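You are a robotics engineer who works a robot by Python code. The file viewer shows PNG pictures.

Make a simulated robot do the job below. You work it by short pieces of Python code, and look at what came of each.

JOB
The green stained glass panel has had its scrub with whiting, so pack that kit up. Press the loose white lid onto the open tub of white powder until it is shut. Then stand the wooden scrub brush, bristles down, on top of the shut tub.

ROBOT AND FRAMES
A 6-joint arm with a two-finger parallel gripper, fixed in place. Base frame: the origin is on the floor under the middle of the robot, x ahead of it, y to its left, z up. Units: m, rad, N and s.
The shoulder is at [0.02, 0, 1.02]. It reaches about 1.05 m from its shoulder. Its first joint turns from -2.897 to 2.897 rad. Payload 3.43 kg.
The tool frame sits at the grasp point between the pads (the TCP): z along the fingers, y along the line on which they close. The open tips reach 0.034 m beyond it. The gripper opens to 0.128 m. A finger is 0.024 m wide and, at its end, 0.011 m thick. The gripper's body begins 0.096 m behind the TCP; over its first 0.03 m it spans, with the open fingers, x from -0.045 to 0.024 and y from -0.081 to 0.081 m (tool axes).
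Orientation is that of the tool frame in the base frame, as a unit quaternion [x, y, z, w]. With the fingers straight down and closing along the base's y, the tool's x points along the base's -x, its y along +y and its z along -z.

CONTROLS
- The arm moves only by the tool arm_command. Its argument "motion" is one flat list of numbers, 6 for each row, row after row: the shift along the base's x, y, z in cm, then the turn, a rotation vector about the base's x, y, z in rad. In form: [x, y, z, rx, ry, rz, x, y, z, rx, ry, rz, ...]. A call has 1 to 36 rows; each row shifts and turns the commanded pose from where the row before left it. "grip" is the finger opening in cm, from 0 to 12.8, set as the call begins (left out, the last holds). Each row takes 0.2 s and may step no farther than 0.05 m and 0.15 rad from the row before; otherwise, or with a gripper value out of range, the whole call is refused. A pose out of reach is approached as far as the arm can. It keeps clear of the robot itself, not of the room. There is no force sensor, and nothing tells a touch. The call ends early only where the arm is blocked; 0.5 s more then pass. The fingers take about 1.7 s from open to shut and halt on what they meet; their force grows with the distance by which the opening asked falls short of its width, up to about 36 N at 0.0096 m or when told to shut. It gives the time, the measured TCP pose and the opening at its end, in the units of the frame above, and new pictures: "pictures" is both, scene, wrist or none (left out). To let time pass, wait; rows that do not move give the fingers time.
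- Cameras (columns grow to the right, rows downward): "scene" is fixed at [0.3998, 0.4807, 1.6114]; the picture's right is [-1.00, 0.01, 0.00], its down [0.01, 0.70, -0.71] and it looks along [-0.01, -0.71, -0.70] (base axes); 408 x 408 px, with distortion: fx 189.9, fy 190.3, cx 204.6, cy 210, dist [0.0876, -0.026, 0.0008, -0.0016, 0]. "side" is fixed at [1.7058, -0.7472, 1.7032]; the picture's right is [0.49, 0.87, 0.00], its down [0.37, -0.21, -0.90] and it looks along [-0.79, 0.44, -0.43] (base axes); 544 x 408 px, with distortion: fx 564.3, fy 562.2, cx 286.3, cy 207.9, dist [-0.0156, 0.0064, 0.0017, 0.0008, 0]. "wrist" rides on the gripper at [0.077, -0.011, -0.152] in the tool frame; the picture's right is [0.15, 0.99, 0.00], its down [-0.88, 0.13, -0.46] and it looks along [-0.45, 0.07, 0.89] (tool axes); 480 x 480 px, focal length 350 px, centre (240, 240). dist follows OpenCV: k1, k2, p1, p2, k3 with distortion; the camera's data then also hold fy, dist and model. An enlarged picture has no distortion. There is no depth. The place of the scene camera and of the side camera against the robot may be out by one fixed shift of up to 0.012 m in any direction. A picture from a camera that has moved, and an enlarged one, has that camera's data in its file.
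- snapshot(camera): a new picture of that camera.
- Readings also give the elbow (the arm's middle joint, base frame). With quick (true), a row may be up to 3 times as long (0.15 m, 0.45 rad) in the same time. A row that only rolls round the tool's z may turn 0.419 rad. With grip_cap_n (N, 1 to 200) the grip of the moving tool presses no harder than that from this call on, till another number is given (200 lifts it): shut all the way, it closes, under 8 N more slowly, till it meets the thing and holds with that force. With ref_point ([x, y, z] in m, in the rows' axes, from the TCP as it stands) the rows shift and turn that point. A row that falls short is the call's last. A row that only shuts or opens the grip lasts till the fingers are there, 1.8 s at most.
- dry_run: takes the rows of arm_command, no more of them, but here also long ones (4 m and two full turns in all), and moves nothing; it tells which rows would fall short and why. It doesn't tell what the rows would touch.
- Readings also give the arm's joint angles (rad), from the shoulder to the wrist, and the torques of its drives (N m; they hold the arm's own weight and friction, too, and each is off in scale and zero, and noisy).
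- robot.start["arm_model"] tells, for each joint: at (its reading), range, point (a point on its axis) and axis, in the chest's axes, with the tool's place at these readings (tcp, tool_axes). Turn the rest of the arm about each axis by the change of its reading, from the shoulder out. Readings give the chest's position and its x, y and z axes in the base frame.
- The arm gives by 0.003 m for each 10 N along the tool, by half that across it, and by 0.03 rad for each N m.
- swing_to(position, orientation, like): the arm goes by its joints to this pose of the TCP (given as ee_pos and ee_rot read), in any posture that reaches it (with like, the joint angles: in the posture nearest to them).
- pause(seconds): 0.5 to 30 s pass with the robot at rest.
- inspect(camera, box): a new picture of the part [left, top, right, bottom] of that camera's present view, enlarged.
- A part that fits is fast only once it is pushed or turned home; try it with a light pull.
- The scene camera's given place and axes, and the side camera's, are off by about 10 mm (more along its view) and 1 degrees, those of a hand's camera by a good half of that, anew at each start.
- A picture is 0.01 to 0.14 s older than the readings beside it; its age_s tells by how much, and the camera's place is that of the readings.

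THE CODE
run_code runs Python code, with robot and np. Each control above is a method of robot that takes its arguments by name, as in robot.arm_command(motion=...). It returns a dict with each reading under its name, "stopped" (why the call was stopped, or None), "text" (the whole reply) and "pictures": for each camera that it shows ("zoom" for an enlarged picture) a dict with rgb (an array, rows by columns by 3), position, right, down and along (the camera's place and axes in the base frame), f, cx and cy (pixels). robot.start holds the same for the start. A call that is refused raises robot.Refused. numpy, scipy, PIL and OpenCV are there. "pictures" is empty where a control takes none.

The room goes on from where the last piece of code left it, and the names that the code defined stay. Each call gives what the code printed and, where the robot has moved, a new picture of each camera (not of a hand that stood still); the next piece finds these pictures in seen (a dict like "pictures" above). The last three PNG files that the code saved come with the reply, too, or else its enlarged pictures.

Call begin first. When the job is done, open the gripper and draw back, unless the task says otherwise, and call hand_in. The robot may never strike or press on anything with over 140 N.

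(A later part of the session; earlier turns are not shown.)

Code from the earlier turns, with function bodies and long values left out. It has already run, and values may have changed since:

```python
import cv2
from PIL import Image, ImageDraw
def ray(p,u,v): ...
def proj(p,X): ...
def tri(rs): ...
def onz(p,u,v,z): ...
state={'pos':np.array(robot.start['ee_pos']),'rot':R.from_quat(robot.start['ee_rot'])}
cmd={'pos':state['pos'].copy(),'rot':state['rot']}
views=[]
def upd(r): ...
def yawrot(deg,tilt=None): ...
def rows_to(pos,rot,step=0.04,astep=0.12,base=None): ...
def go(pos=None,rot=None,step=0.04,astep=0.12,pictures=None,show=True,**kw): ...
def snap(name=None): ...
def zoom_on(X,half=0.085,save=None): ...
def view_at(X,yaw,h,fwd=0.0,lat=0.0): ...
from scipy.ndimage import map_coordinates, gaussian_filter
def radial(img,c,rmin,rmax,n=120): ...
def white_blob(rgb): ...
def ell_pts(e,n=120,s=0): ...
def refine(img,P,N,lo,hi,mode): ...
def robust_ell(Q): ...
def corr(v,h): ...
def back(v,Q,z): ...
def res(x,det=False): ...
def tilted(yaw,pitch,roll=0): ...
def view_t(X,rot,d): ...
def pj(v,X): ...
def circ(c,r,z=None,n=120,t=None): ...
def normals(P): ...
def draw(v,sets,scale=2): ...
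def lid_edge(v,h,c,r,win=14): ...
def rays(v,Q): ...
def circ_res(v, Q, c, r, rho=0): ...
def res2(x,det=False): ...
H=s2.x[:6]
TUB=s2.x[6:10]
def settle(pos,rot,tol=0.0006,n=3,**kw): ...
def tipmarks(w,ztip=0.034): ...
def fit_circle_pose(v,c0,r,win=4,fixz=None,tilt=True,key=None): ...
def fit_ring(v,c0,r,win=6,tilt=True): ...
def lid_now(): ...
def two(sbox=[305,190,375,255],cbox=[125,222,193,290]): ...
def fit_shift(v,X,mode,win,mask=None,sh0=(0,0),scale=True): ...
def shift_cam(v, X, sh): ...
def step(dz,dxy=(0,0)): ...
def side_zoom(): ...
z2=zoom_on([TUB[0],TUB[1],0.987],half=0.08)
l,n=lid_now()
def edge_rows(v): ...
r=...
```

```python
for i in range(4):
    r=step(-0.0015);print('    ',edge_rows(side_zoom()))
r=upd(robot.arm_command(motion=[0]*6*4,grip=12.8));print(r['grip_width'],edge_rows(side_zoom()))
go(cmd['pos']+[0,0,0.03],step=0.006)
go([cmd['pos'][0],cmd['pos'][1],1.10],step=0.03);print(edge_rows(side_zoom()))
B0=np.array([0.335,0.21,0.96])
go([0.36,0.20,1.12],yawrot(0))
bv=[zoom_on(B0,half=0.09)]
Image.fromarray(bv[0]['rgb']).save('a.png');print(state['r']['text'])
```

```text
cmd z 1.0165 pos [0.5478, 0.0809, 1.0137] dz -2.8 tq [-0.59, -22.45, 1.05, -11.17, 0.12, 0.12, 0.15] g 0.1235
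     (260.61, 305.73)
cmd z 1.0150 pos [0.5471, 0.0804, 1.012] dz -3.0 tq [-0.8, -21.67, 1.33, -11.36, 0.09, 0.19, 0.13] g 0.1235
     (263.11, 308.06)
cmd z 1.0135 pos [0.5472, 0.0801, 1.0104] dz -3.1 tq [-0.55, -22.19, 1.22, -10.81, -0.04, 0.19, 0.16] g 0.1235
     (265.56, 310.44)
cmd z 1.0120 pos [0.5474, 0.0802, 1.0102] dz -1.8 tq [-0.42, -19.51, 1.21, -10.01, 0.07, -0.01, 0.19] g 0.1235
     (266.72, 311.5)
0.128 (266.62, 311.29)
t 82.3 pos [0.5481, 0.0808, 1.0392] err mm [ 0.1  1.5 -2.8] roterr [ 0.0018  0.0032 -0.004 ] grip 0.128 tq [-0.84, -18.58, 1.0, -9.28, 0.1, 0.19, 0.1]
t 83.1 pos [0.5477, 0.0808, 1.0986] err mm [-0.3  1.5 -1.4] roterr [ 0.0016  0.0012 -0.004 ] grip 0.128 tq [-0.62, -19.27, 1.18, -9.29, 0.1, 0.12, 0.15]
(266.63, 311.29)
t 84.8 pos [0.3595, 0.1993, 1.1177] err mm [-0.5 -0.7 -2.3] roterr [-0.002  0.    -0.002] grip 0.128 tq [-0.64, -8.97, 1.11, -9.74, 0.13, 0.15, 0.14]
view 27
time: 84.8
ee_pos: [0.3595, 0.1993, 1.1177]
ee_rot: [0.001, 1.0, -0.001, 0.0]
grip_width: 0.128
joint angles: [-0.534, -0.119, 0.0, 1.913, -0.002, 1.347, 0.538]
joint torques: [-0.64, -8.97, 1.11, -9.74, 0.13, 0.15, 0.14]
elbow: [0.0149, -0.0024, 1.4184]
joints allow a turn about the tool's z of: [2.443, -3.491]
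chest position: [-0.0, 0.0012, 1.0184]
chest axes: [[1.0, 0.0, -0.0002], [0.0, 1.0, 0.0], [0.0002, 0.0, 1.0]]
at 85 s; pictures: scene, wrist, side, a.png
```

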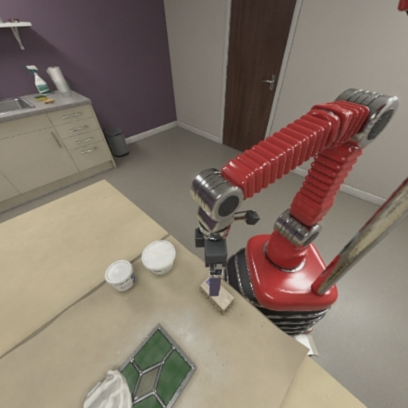

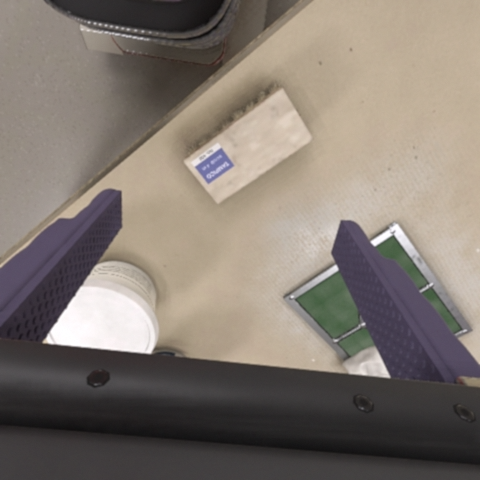

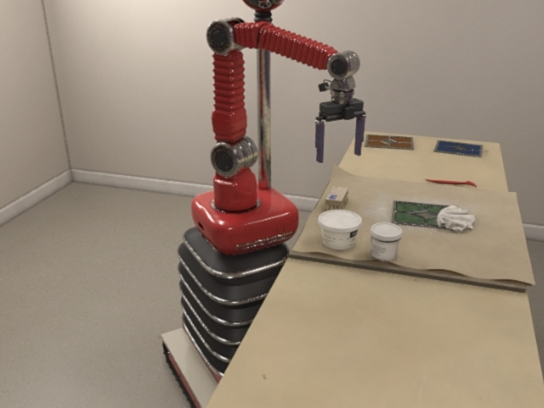

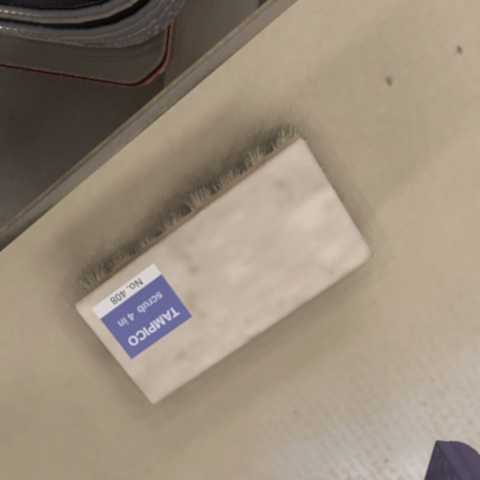

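```python
v=corr(bv[0],H)
C0=np.array([[75,304.],[302,137],[372,255],[154,404]])
W=back(v,C0,0.96);print(W,W.mean(0));B0=W.mean(0)
go([B0[0]+0.0,B0[1],1.06],yawrot(-45),astep=0.14);bv.append(zoom_on(B0,half=0.075))
go([B0[0]-0.045,B0[1]+0.045,1.07],yawrot(-45),astep=0.14);bv.append(zoom_on(B0,half=0.075))
Image.fromarray(np.hstack([draw(b_,[(pj(corr(b_,H),W),'red')]) for b_ in bv[1:]])).save('a.png')
Image.fromarray(draw(bv[0],[(C0,'red')])).save('b.png')
```

```text
[[0.35979252 0.15419438 0.96      ]
 [0.28876185 0.23012709 0.96      ]
 [0.32549691 0.26447997 0.96      ]
 [0.39683778 0.18929744 0.96      ]] [0.34272226 0.20952472 0.96      ]
t 86.5 pos [0.342, 0.2095, 1.058] err mm [-0.7 -0.  -2. ] roterr [-0.0011  0.0026 -0.005 ] grip 0.128 tq [-0.53, -9.83, 1.27, -9.0, 0.11, 0.22, 0.15]
view 28
t 87.6 pos [0.2963, 0.2558, 1.068] err mm [-1.4  1.3 -2. ] roterr [0.     0.     0.0014] grip 0.128 tq [-0.35, -8.9, 1.04, -9.16, 0.18, 0.03, 0.08]
view 29
at 88 s; pictures: scene, wrist, side, a.png, b.png
```

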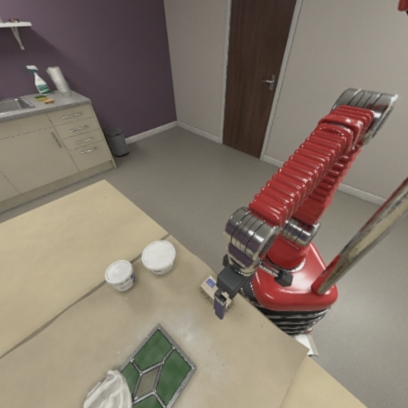

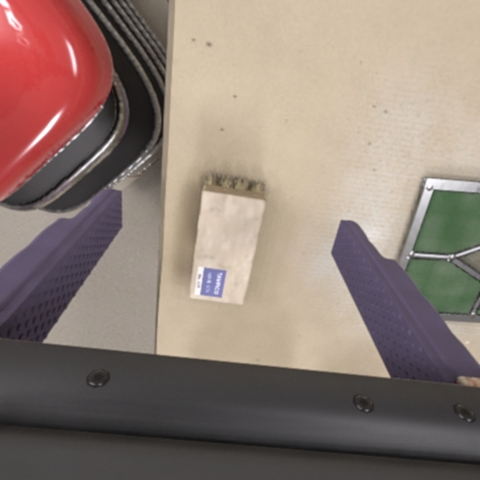

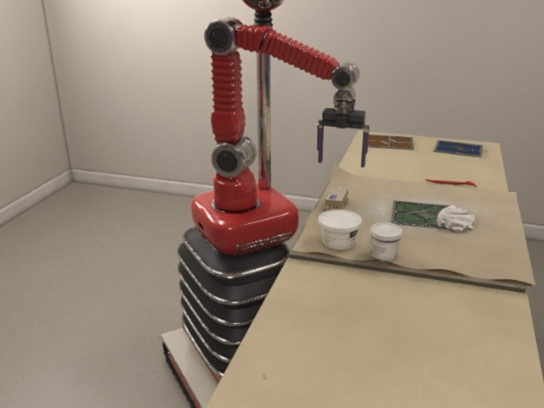

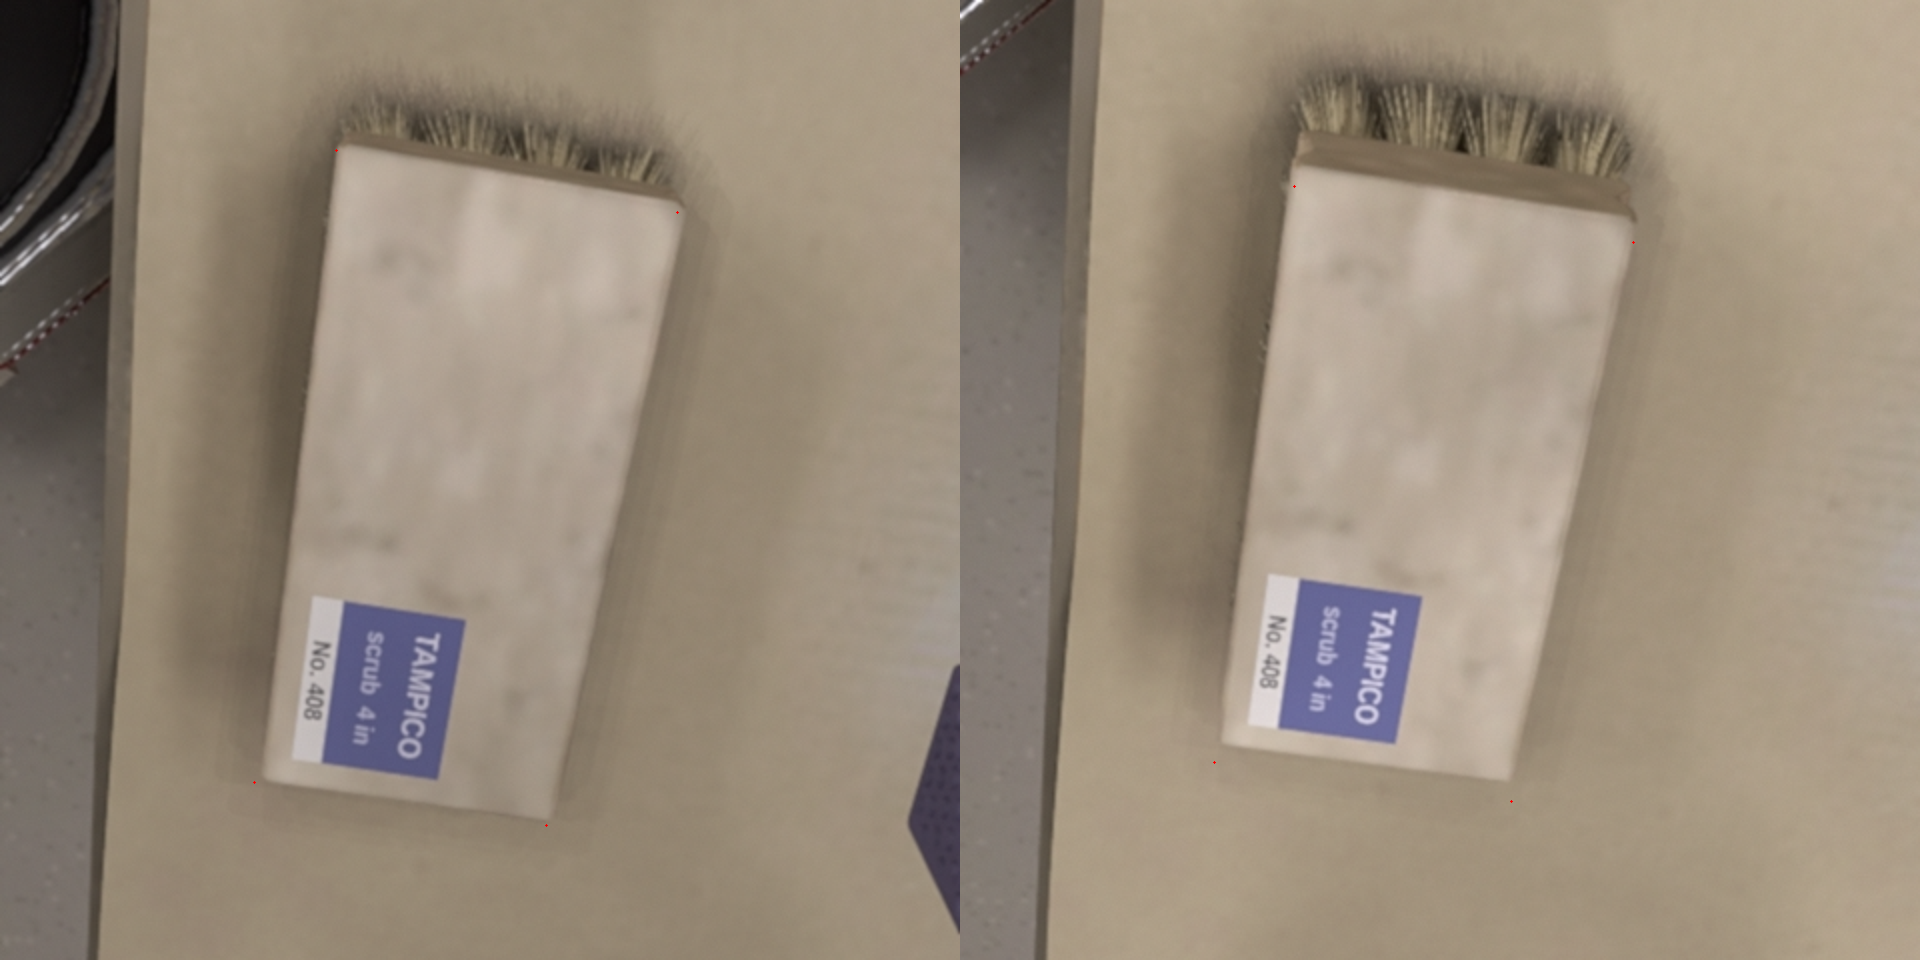

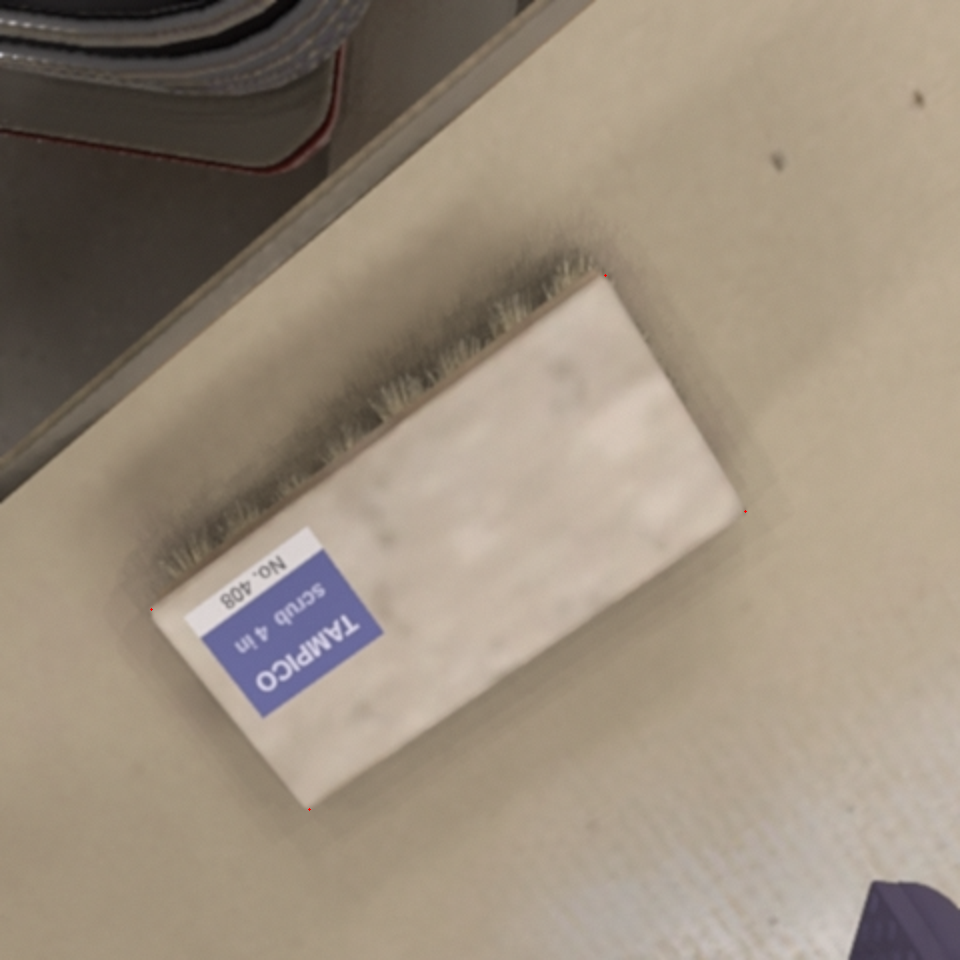

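```python
obs={'c0':[(151,609),(262,779),(1222-960,742)],'c1':[(605,275),(337,144),(1294-960,163)],'c2':[(745,511),(685,207),(1635-960,219)],'c3':[(309,809),(553,821),(1511-960,780)],
'l0':[(382,633),(466,620),(1422-960,597)],'l1':[(263,717),(438,779),(1396-960,744)],'l2':[(201,637),(322,762),(1278-960,728)],'l3':[(323,549),(344,602),(1300-960,579)]}
PT={}
for k,o in obs.items():
    rs=[]
    for v,q in zip(bv,o):
        vc=corr(v,H);rs.append((vc['position'],rays(vc,np.array([q])/2-0.5)[0]))
    X,e=tri(rs);PT[k]=X;print(k,np.round(X,4),np.round(np.array(e)*1000,1))
Cn=np.array([PT['c%d'%i] for i in range(4)]);BC=Cn.mean(0)
ax=(Cn[0]-Cn[1]+Cn[3]-Cn[2])/2;wd=(Cn[2]-Cn[1]+Cn[3]-Cn[0])/2
print(BC,np.linalg.norm(ax),np.degrees(np.arctan2(ax[1],ax[0])),np.linalg.norm(wd),np.degrees(np.arctan2(wd[1],wd[0])))
# specks on the paper for the board height
for o in [[(777,160),None,None]]:pass
z=robot.inspect(camera='side',box=[310,172,370,222]);Image.fromarray(z['pictures']['zoom']['rgb']).save('b.png')
```

```text
c0 [0.362  0.1529 0.9518] [0.4 0.9 0.7]
c1 [0.2883 0.2304 0.9533] [0.9 0.5 0.9]
c2 [0.3264 0.2659 0.9522] [0.5 0.6 1.1]
c3 [0.3994 0.1887 0.9525] [0.7 1.  1.4]
l0 [0.36   0.1992 0.9518] [0.6 0.5 1. ]
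l1 [0.3808 0.1772 0.952 ] [0.5 0.6 1. ]
l2 [0.3658 0.1632 0.9523] [0.6 0.6 1. ]
l3 [0.3448 0.1854 0.9526] [0.7 0.6 1.1]
[0.34403302 0.20947716 0.95242966] 0.10659888854070326 -46.53294471791282 0.05188907750207669 43.428532135992434
at 88 s; pictures: b.png
```

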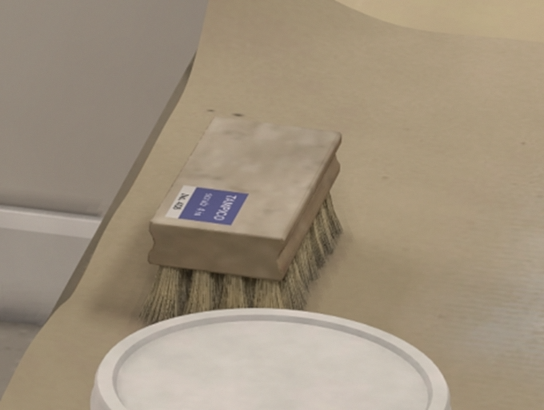

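```python
RB=yawrot(-46.5)
go([BC[0],BC[1],1.04],RB,grip=8.0)
go([BC[0]+0.0005,BC[1]-0.001,1.0],RB,step=0.015)
print(state['r']['grip_width'])
go([BC[0]+0.0005,BC[1]-0.001,0.971],RB,step=0.008)
p=snap()
Image.fromarray(draw(p,[(pj(corr(p,H),Cn),'red')])).save('a.png')
ab=two([305,165,375,225],[183,258,251,326])
```

```text
t 89.8 pos [0.3444, 0.2108, 1.0361] err mm [ 0.4  1.3 -3.9] roterr [-0.0016 -0.0037 -0.0029] grip 0.0918 tq [-0.53, -10.62, 1.15, -8.87, 0.05, 0.0, 0.1]
t 91.3 pos [0.3451, 0.2115, 0.9979] err mm [ 0.6  3.  -2.1] roterr [-0.0026 -0.001  -0.0029] grip 0.08 tq [-0.73, -11.27, 1.26, -8.68, 0.1, 0.1, 0.15]
0.08
t 92.4 pos [0.3444, 0.2099, 0.9686] err mm [-0.1  1.4 -2.4] roterr [-0.0037  0.0016 -0.0003] grip 0.08 tq [-0.33, -11.93, 1.48, -7.76, 0.23, 0.03, 0.07]
view 30
at 92 s; pictures: scene, wrist, side, a.png, b.png
```

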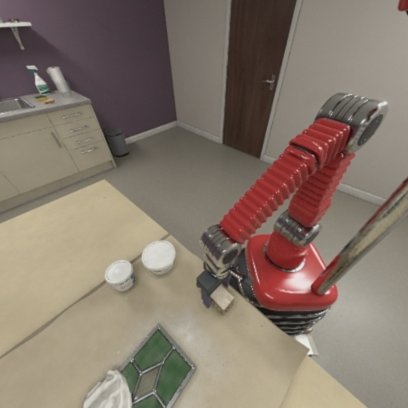

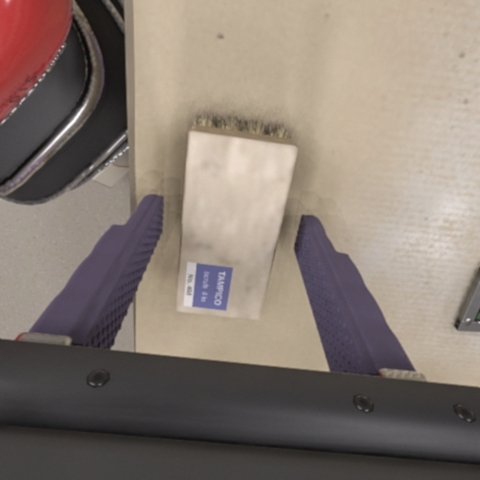

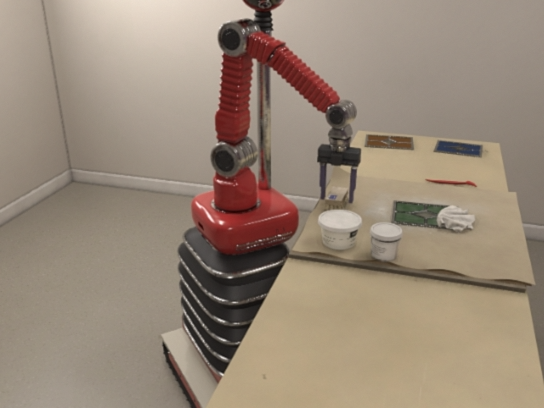

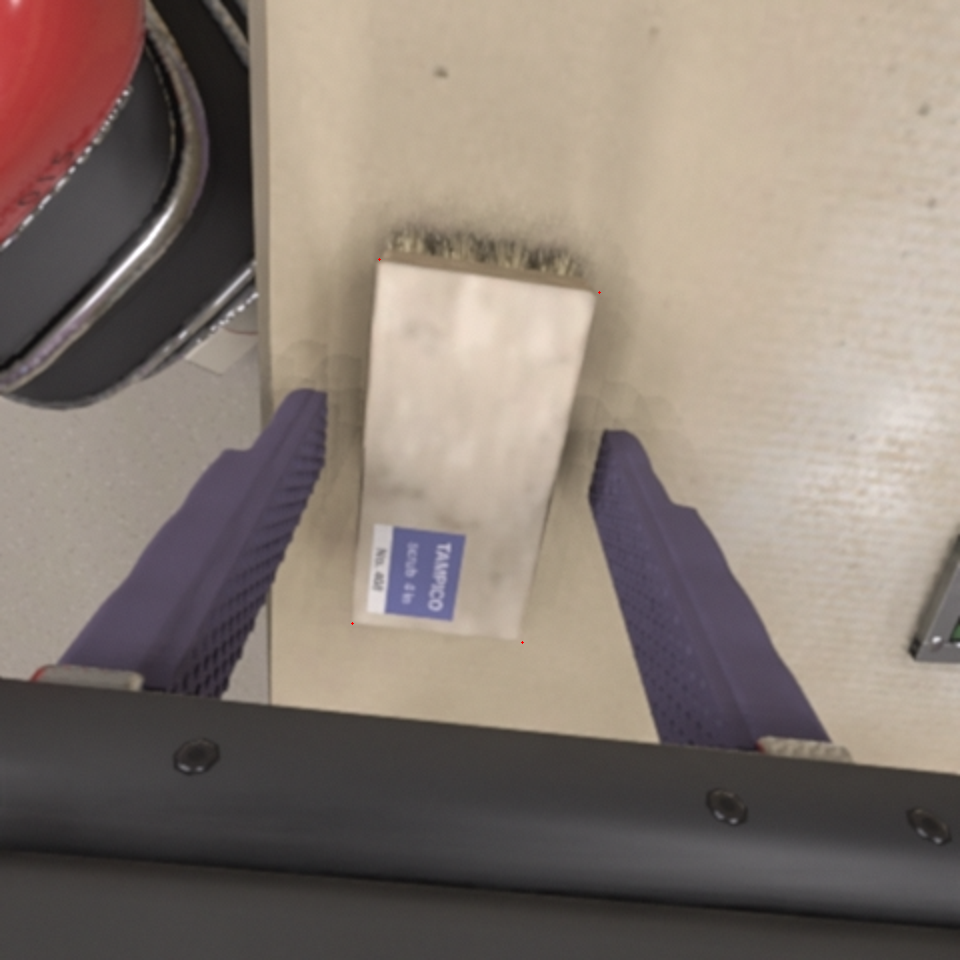

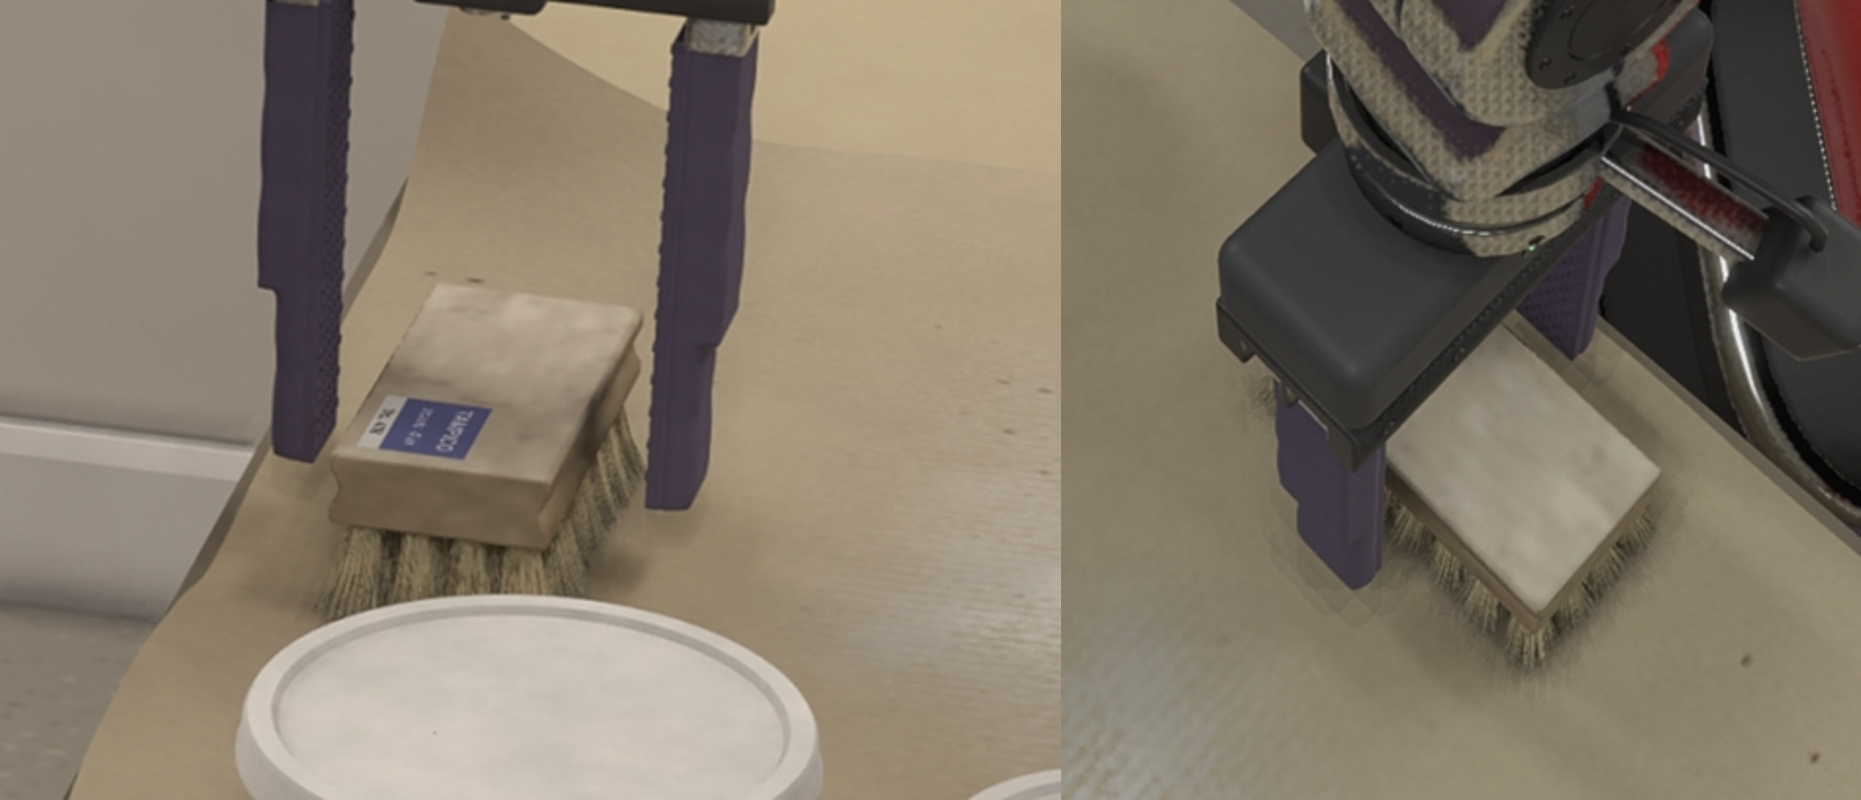

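```python
r=upd(robot.arm_command(motion=[0]*6*7,grip=0,grip_cap_n=22));print(r['grip_width'],r['ee_pos'],r['joint torques'])
pb0=snap();zpick=cmd['pos'][2]
go(cmd['pos']+[0,0,0.03],step=0.008)
go([cmd['pos'][0],cmd['pos'][1],1.09],step=0.025)
pb1=snap()
Image.fromarray(np.hstack([pb0['rgb'],pb1['rgb']])).save('a.png')
z=robot.inspect(camera='side',box=[305,130,375,195]);Image.fromarray(z['pictures']['zoom']['rgb']).save('b.png')
```

```text
0.0523 [0.3443, 0.2099, 0.9691] [-0.63, -10.34, 0.97, -7.9, 0.12, 0.01, 0.17]
view 31
t 96.7 pos [0.3433, 0.2105, 1.0] err mm [-1.2  2.  -1. ] roterr [-0.0037  0.0016 -0.0003] grip 0.0529 tq [-0.45, -10.77, 1.2, -8.15, 0.21, 0.01, 0.09]
t 98.5 pos [0.3446, 0.2114, 1.0878] err mm [ 0.1  2.9 -2.2] roterr [ 0.0021 -0.0053  0.0015] grip 0.0107 tq [-1.14, -9.92, 1.17, -8.9, 0.09, -0.02, 0.16]
view 32
at 99 s; pictures: scene, wrist, side, a.png, b.png
```

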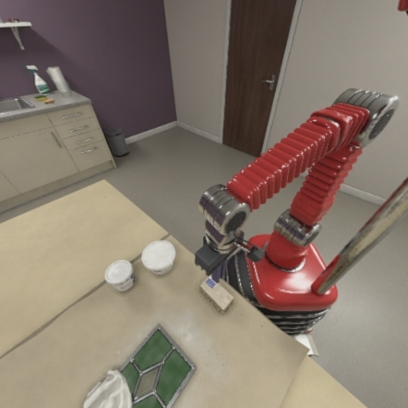

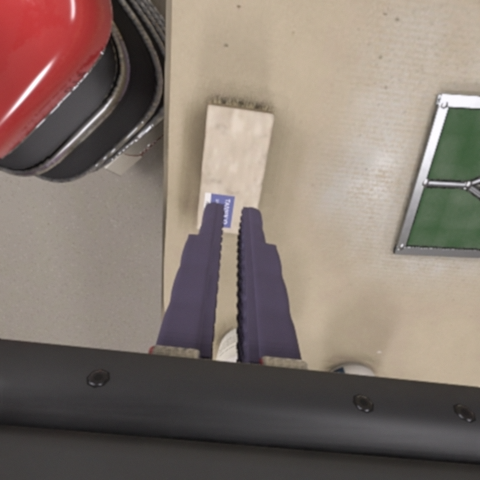

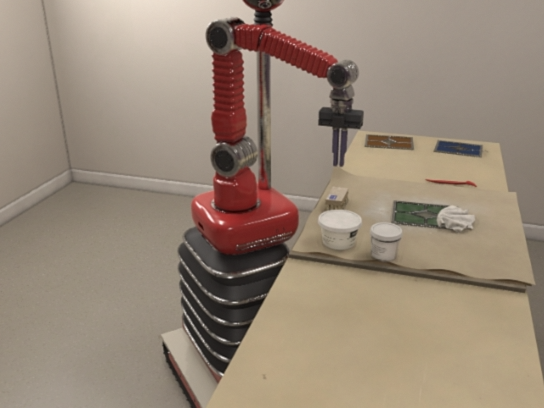

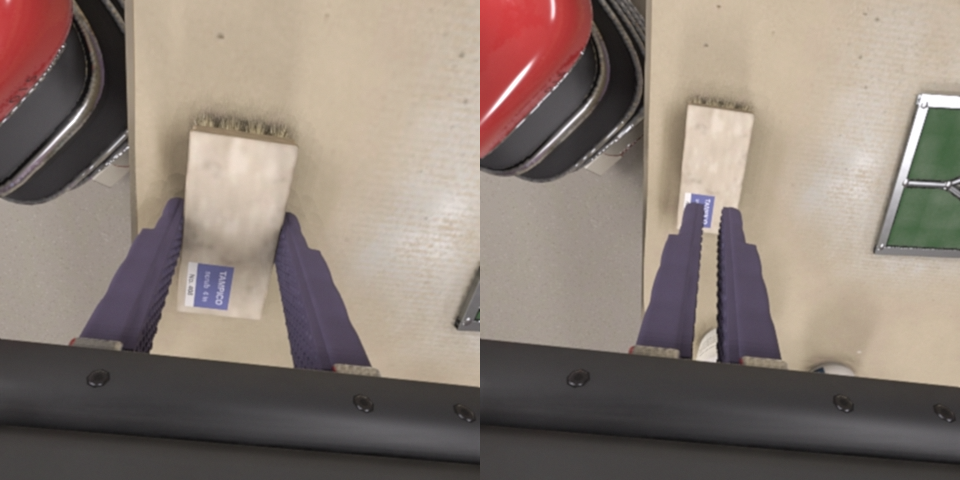

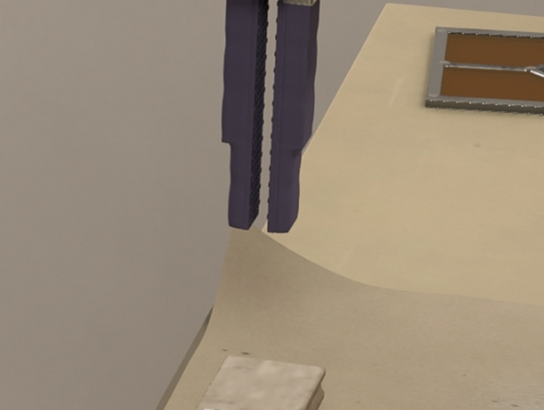

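```python
r=upd(robot.pause(seconds=0.5));print(r['time'],r['grip_width'])
r=upd(robot.arm_command(motion=[0]*6,grip=8.0));print(r['time'],r['grip_width'])
zb=zoom_on(BC,half=0.075)
Image.fromarray(draw(zb,[(pj(corr(zb,H),np.array(list(PT.values()))),'red')])).save('a.png')
ab2=two([305,165,375,225],[183,258,251,326])
```

```text
99.2 0.0
100.8 0.0794
view 33
at 101 s; pictures: scene, wrist, side, a.png, b.png
```

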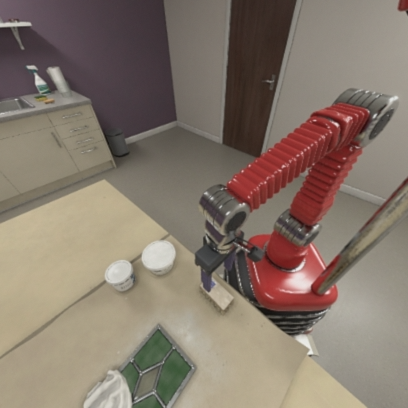

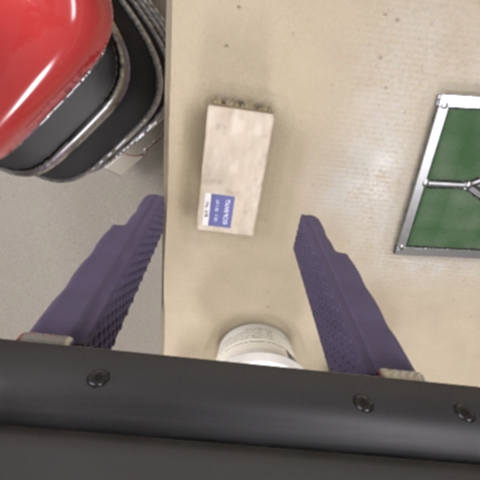

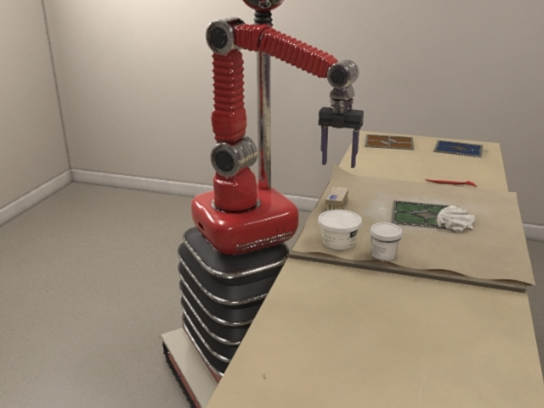

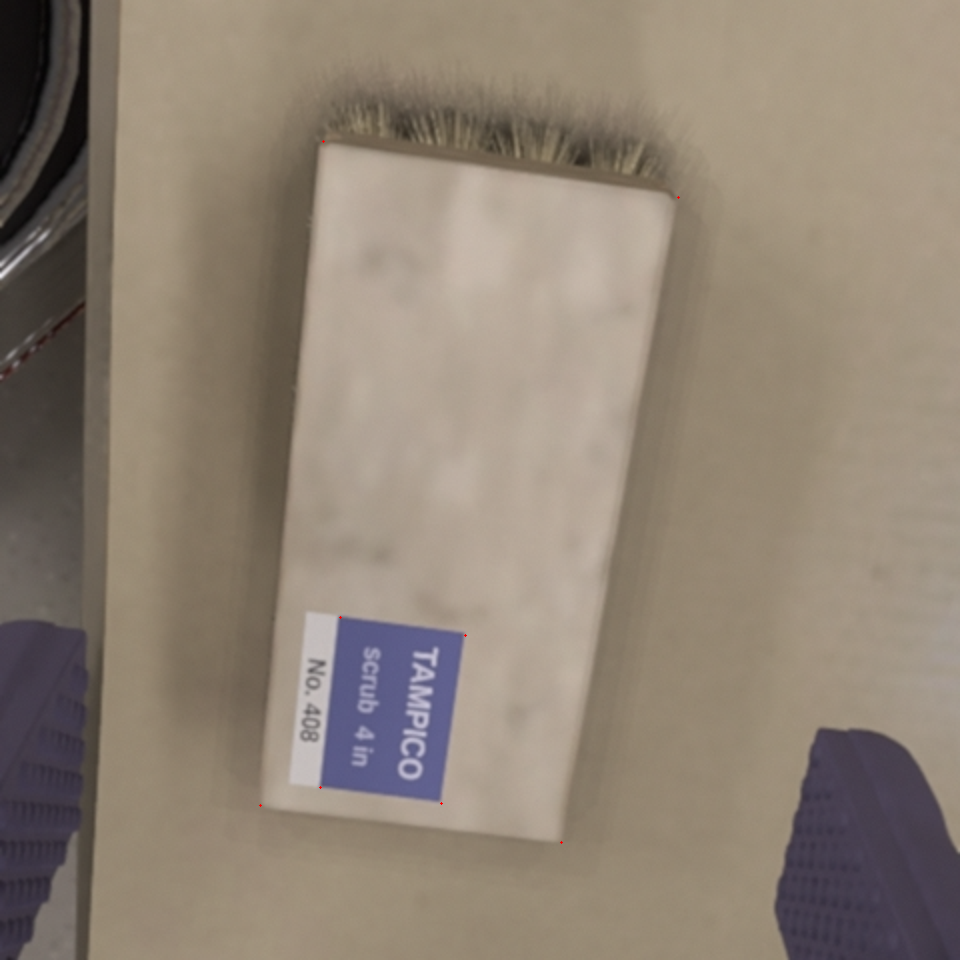

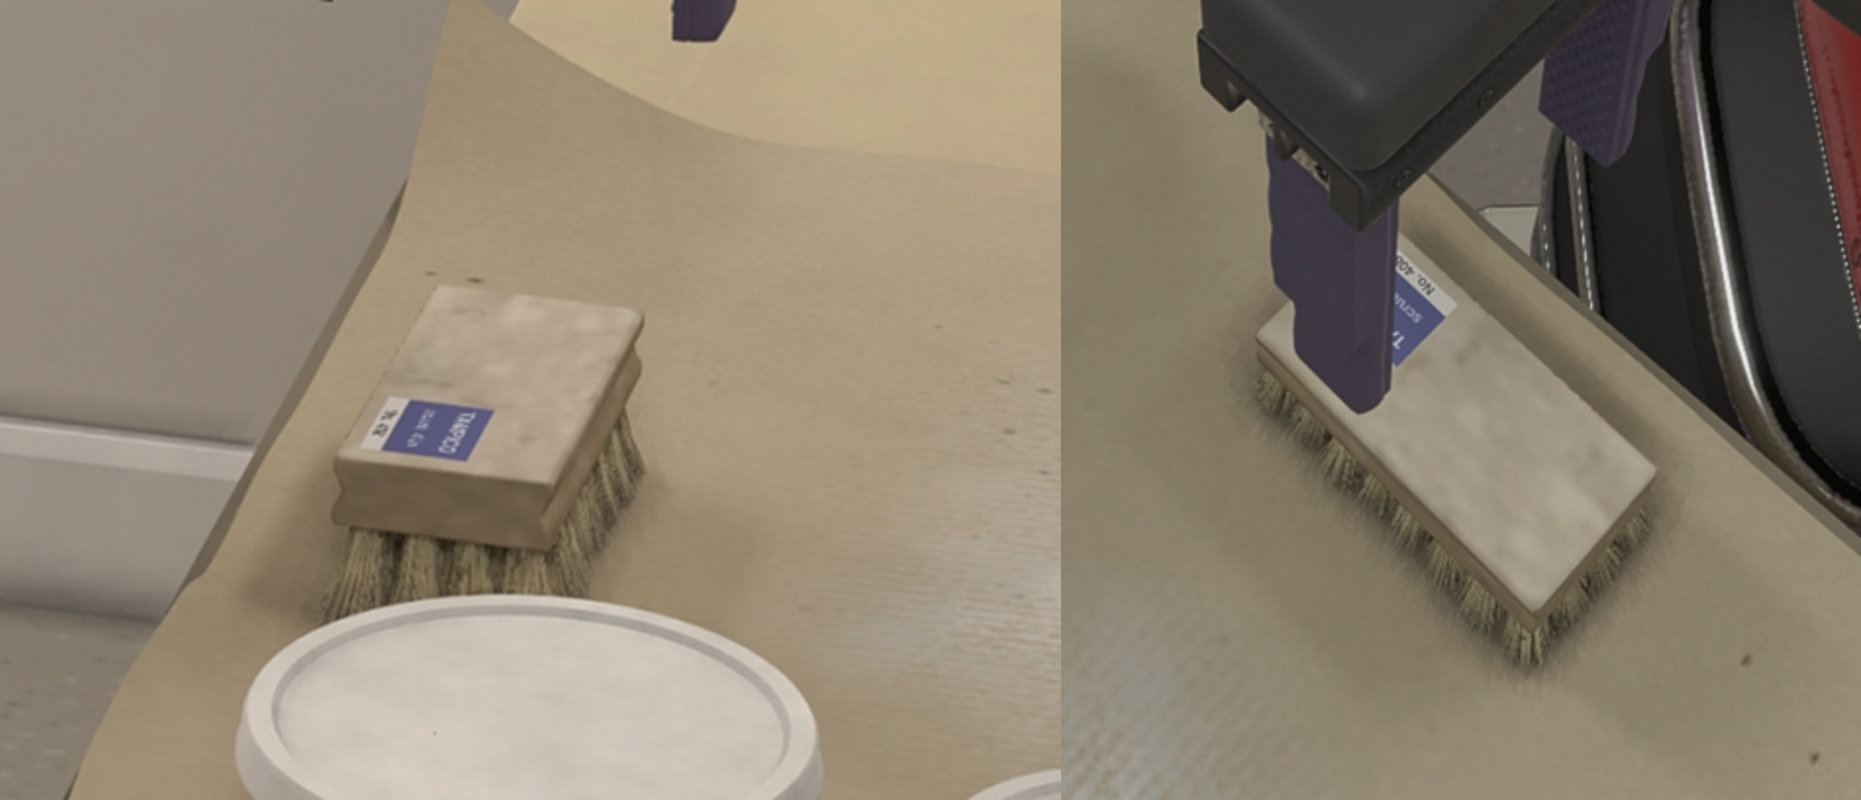

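```python
go([BC[0]+0.0007,BC[1]-0.0008,1.0],RB,step=0.025)
go([BC[0]+0.0007,BC[1]-0.0008,0.970],RB,step=0.008)
def sz(box=[305,165,375,225]):return robot.inspect(camera='side',box=box)['pictures']['zoom']['rgb']
seq=[]
r=upd(robot.arm_command(motion=[0]*6,grip=0,grip_cap_n=200));print(r['time'],r['grip_width'],r['ee_pos'],r['joint torques'])
r=upd(robot.pause(seconds=1.0));print(r['time'],r['grip_width'],r['ee_pos'],r['joint torques']);seq.append(sz());w0=snap()
step(0.004);seq.append(sz())
step(0.004);seq.append(sz())
r=upd(robot.pause(seconds=1.5));print(r['time'],r['grip_width'],r['ee_pos'],r['joint torques']);seq.append(sz());w1=snap()
Image.fromarray(np.vstack([np.hstack(seq[:2]),np.hstack(seq[2:])])).save('a.png')
Image.fromarray(np.hstack([w0['rgb'],w1['rgb']])).save('b.png')
```

```text
t 102.2 pos [0.3437, 0.2097, 0.9997] err mm [-1.   1.  -0.3] roterr [ 0.0003 -0.0045  0.0015] grip 0.0794 tq [-0.51, -11.08, 1.14, -9.0, 0.15, 0.11, 0.14]
t 103.3 pos [0.3437, 0.211, 0.9663] err mm [-1.   2.3 -3.7] roterr [ 0.0003 -0.0045  0.0015] grip 0.0794 tq [-1.11, -11.27, 1.04, -7.73, 0.17, -0.01, 0.14]
105.2 0.0521 [0.3455, 0.2101, 0.9672] [-0.83, -11.69, 0.96, -8.45, 0.15, 0.09, 0.12]
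106.2 0.0521 [0.3455, 0.2101, 0.9672] [-0.7, -11.67, 1.28, -8.54, 0.17, 0.09, 0.12]
view 34
cmd z 0.9740 pos [0.3437, 0.2091, 0.9721] dz -1.9 tq [-0.22, -11.07, 1.27, -8.61, 0.16, 0.19, 0.07] g 0.0521
cmd z 0.9780 pos [0.3443, 0.2111, 0.976] dz -2.0 tq [-0.24, -11.42, 1.46, -8.92, 0.17, 0.2, 0.06] g 0.0521
109.3 0.0521 [0.3445, 0.2111, 0.9763] [-1.07, -11.25, 1.11, -8.52, 0.12, 0.13, 0.14]
view 35
at 109 s; pictures: scene, wrist, side, a.png, b.png
```

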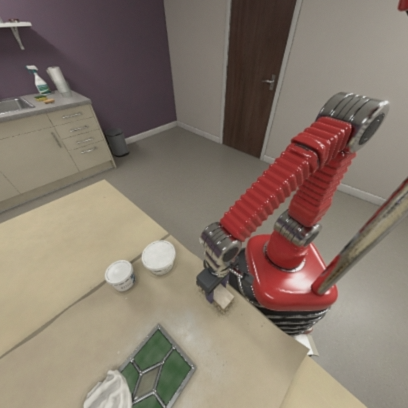

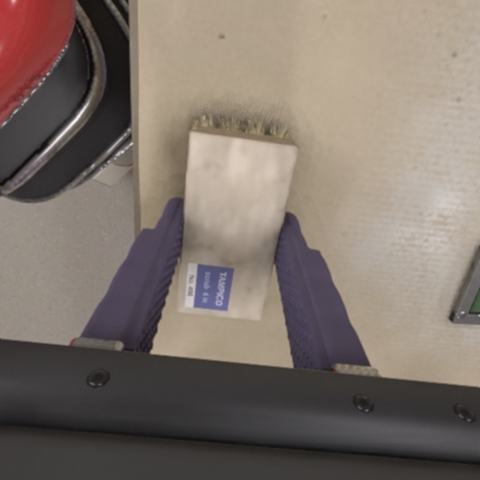

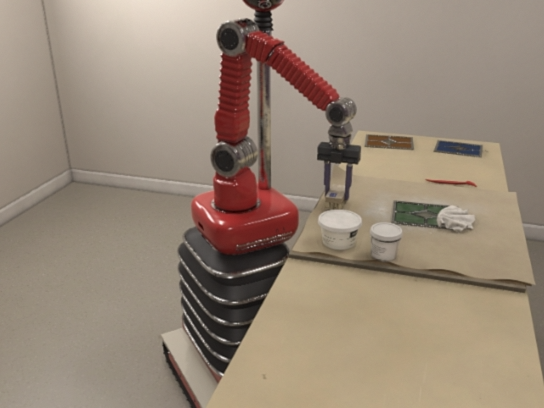

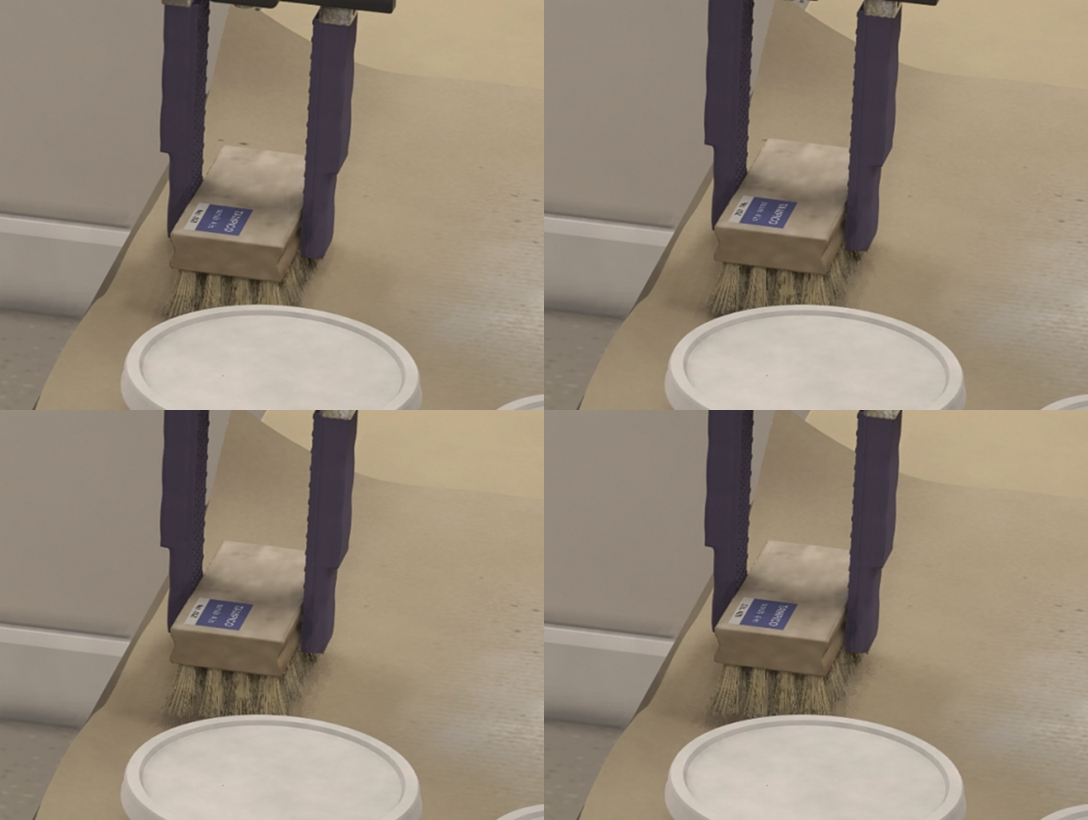

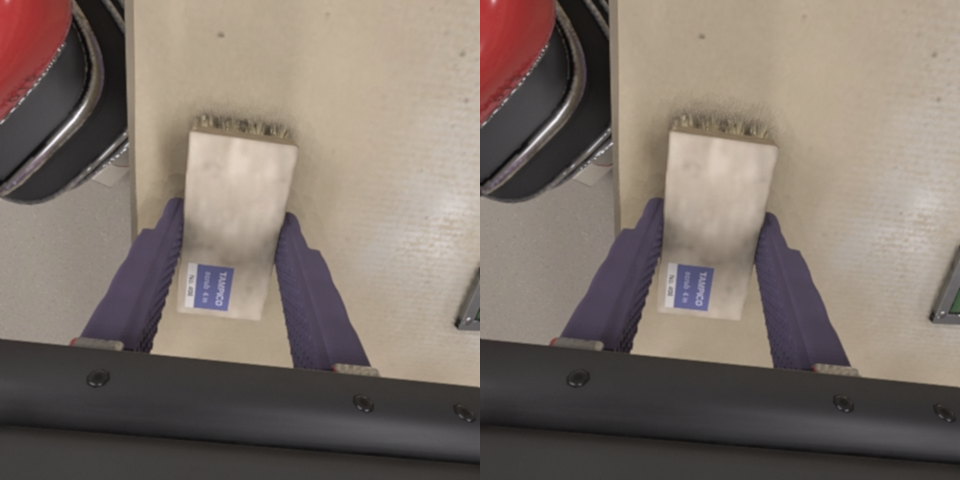

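```python
def label_px(p):
    f=p['rgb'].astype(float);m=(f[...,2]-f[...,0]>35)&(f[...,2]>110)
    m[:240]=False;m[340:]=False;m[:,:185]=False;m[:,260:]=False
    ys,xs=np.nonzero(m);return (round(xs.mean(),1),round(ys.mean(),1),len(xs)) if len(xs) else None
print(label_px(w0),label_px(w1))
ref=label_px(w1)
for zt in(0.995,1.02,1.045,1.07):
    r=go([cmd['pos'][0],cmd['pos'][1],zt],step=0.006);p=snap();lp=label_px(p);print(lp)
    if lp is None or abs(lp[1]-ref[1])>3:break
z=robot.inspect(camera='side',box=[305,140,385,215]);Image.fromarray(z['pictures']['zoom']['rgb']).save('b.png')
```

```text
(np.float64(208.8), np.float64(294.3), 611) (np.float64(208.7), np.float64(295.5), 526)
t 110.3 pos [0.3436, 0.2098, 0.9943] err mm [-1.1  1.1 -0.7] roterr [ 0.      0.     -0.0003] grip 0.0521 tq [-1.29, -11.15, 1.24, -8.85, 0.02, 0.08, 0.16]
view 36
(np.float64(209.0), np.float64(293.1), 680)
t 111.7 pos [0.3446, 0.2101, 1.0175] err mm [-0.1  1.4 -2.5] roterr [ 0.      0.     -0.0003] grip 0.0521 tq [-0.63, -10.12, 1.11, -9.32, 0.08, 0.07, 0.14]
view 37
(np.float64(210.1), np.float64(290.2), 878)
at 112 s; pictures: scene, wrist, side, b.png
```

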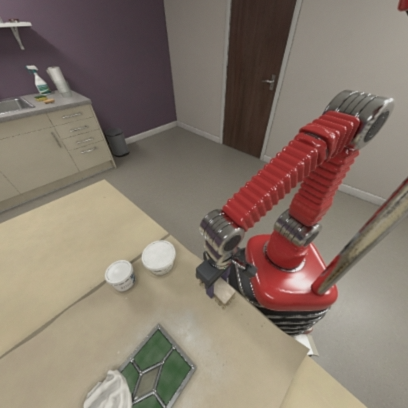

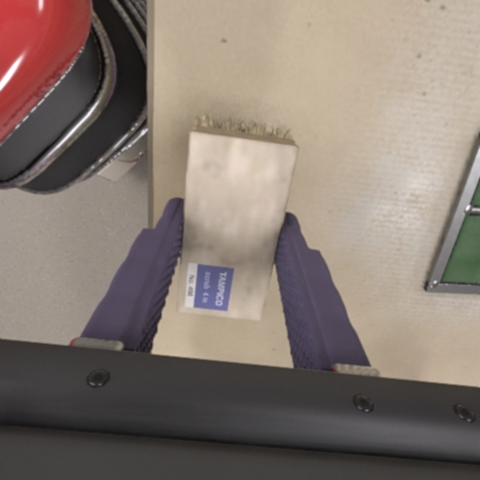

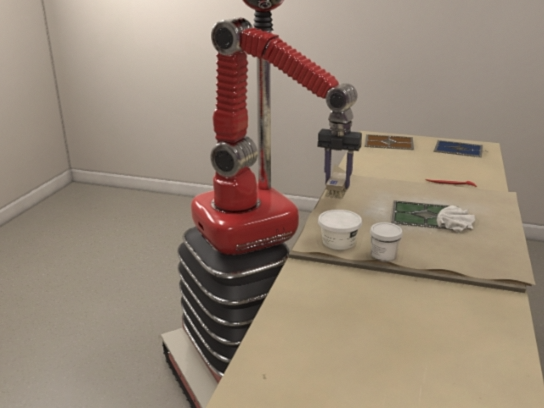

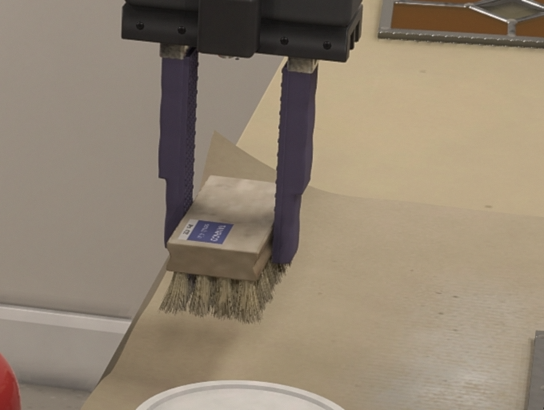

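```python
tpl=cv2.cvtColor(w1['rgb'],cv2.COLOR_RGB2GRAY)[262:316,190:245]
def label_px(p):
    m=cv2.matchTemplate(cv2.cvtColor(p['rgb'],cv2.COLOR_RGB2GRAY),tpl,cv2.TM_CCOEFF_NORMED);_,mx,_,loc=cv2.minMaxLoc(m);return loc[0]-190,loc[1]-262,round(mx,2)
print(label_px(views[-1]))
go([cmd['pos'][0],cmd['pos'][1],1.075],step=0.008);p=snap();print(label_px(p))
# brush centre in the camera frame, from the picture just after the grasp
q=corr(w0,H);M=np.stack([q['right'],q['down'],q['along']],1)
Wc=back(q,np.array([[189,130.],[298,146],[261,320],[177,312]]),BC[2]);print(Wc.mean(0),BC)
br_cam=M.T@(Wc.mean(0)-q['position'])
def brush_now():
    p=snap();q=corr(p,H);M=np.stack([q['right'],q['down'],q['along']],1);print(label_px(p))
    return q['position']+M@br_cam
if label_px(p)[:2]==(0,0) or max(map(abs,label_px(p)[:2]))<=1:
    go([0.5490,0.0790,1.075],step=0.015)
    print(brush_now())
ab=two([305,175,375,250])
```

```text
(0, 0, 1.0)
t 113.4 pos [0.3438, 0.2113, 1.0746] err mm [-0.9  2.6 -0.4] roterr [ 0.      0.     -0.0003] grip 0.0521 tq [-1.1, -9.86, 1.25, -9.51, 0.09, 0.15, 0.15]
view 38
(0, 0, 1.0)
[0.3438417  0.20819017 0.95242966] [0.34403302 0.20947716 0.95242966]
t 117.2 pos [0.5464, 0.08, 1.0738] err mm [-2.6  1.  -1.2] roterr [-0.001   0.0026 -0.0003] grip 0.0521 tq [-1.19, -19.75, 1.0, -9.45, 0.07, 0.09, 0.17]
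view 39
(0, 0, 0.98)
[0.54583067 0.07841396 1.05706619]
at 117 s; pictures: scene, wrist, side, b.png
```

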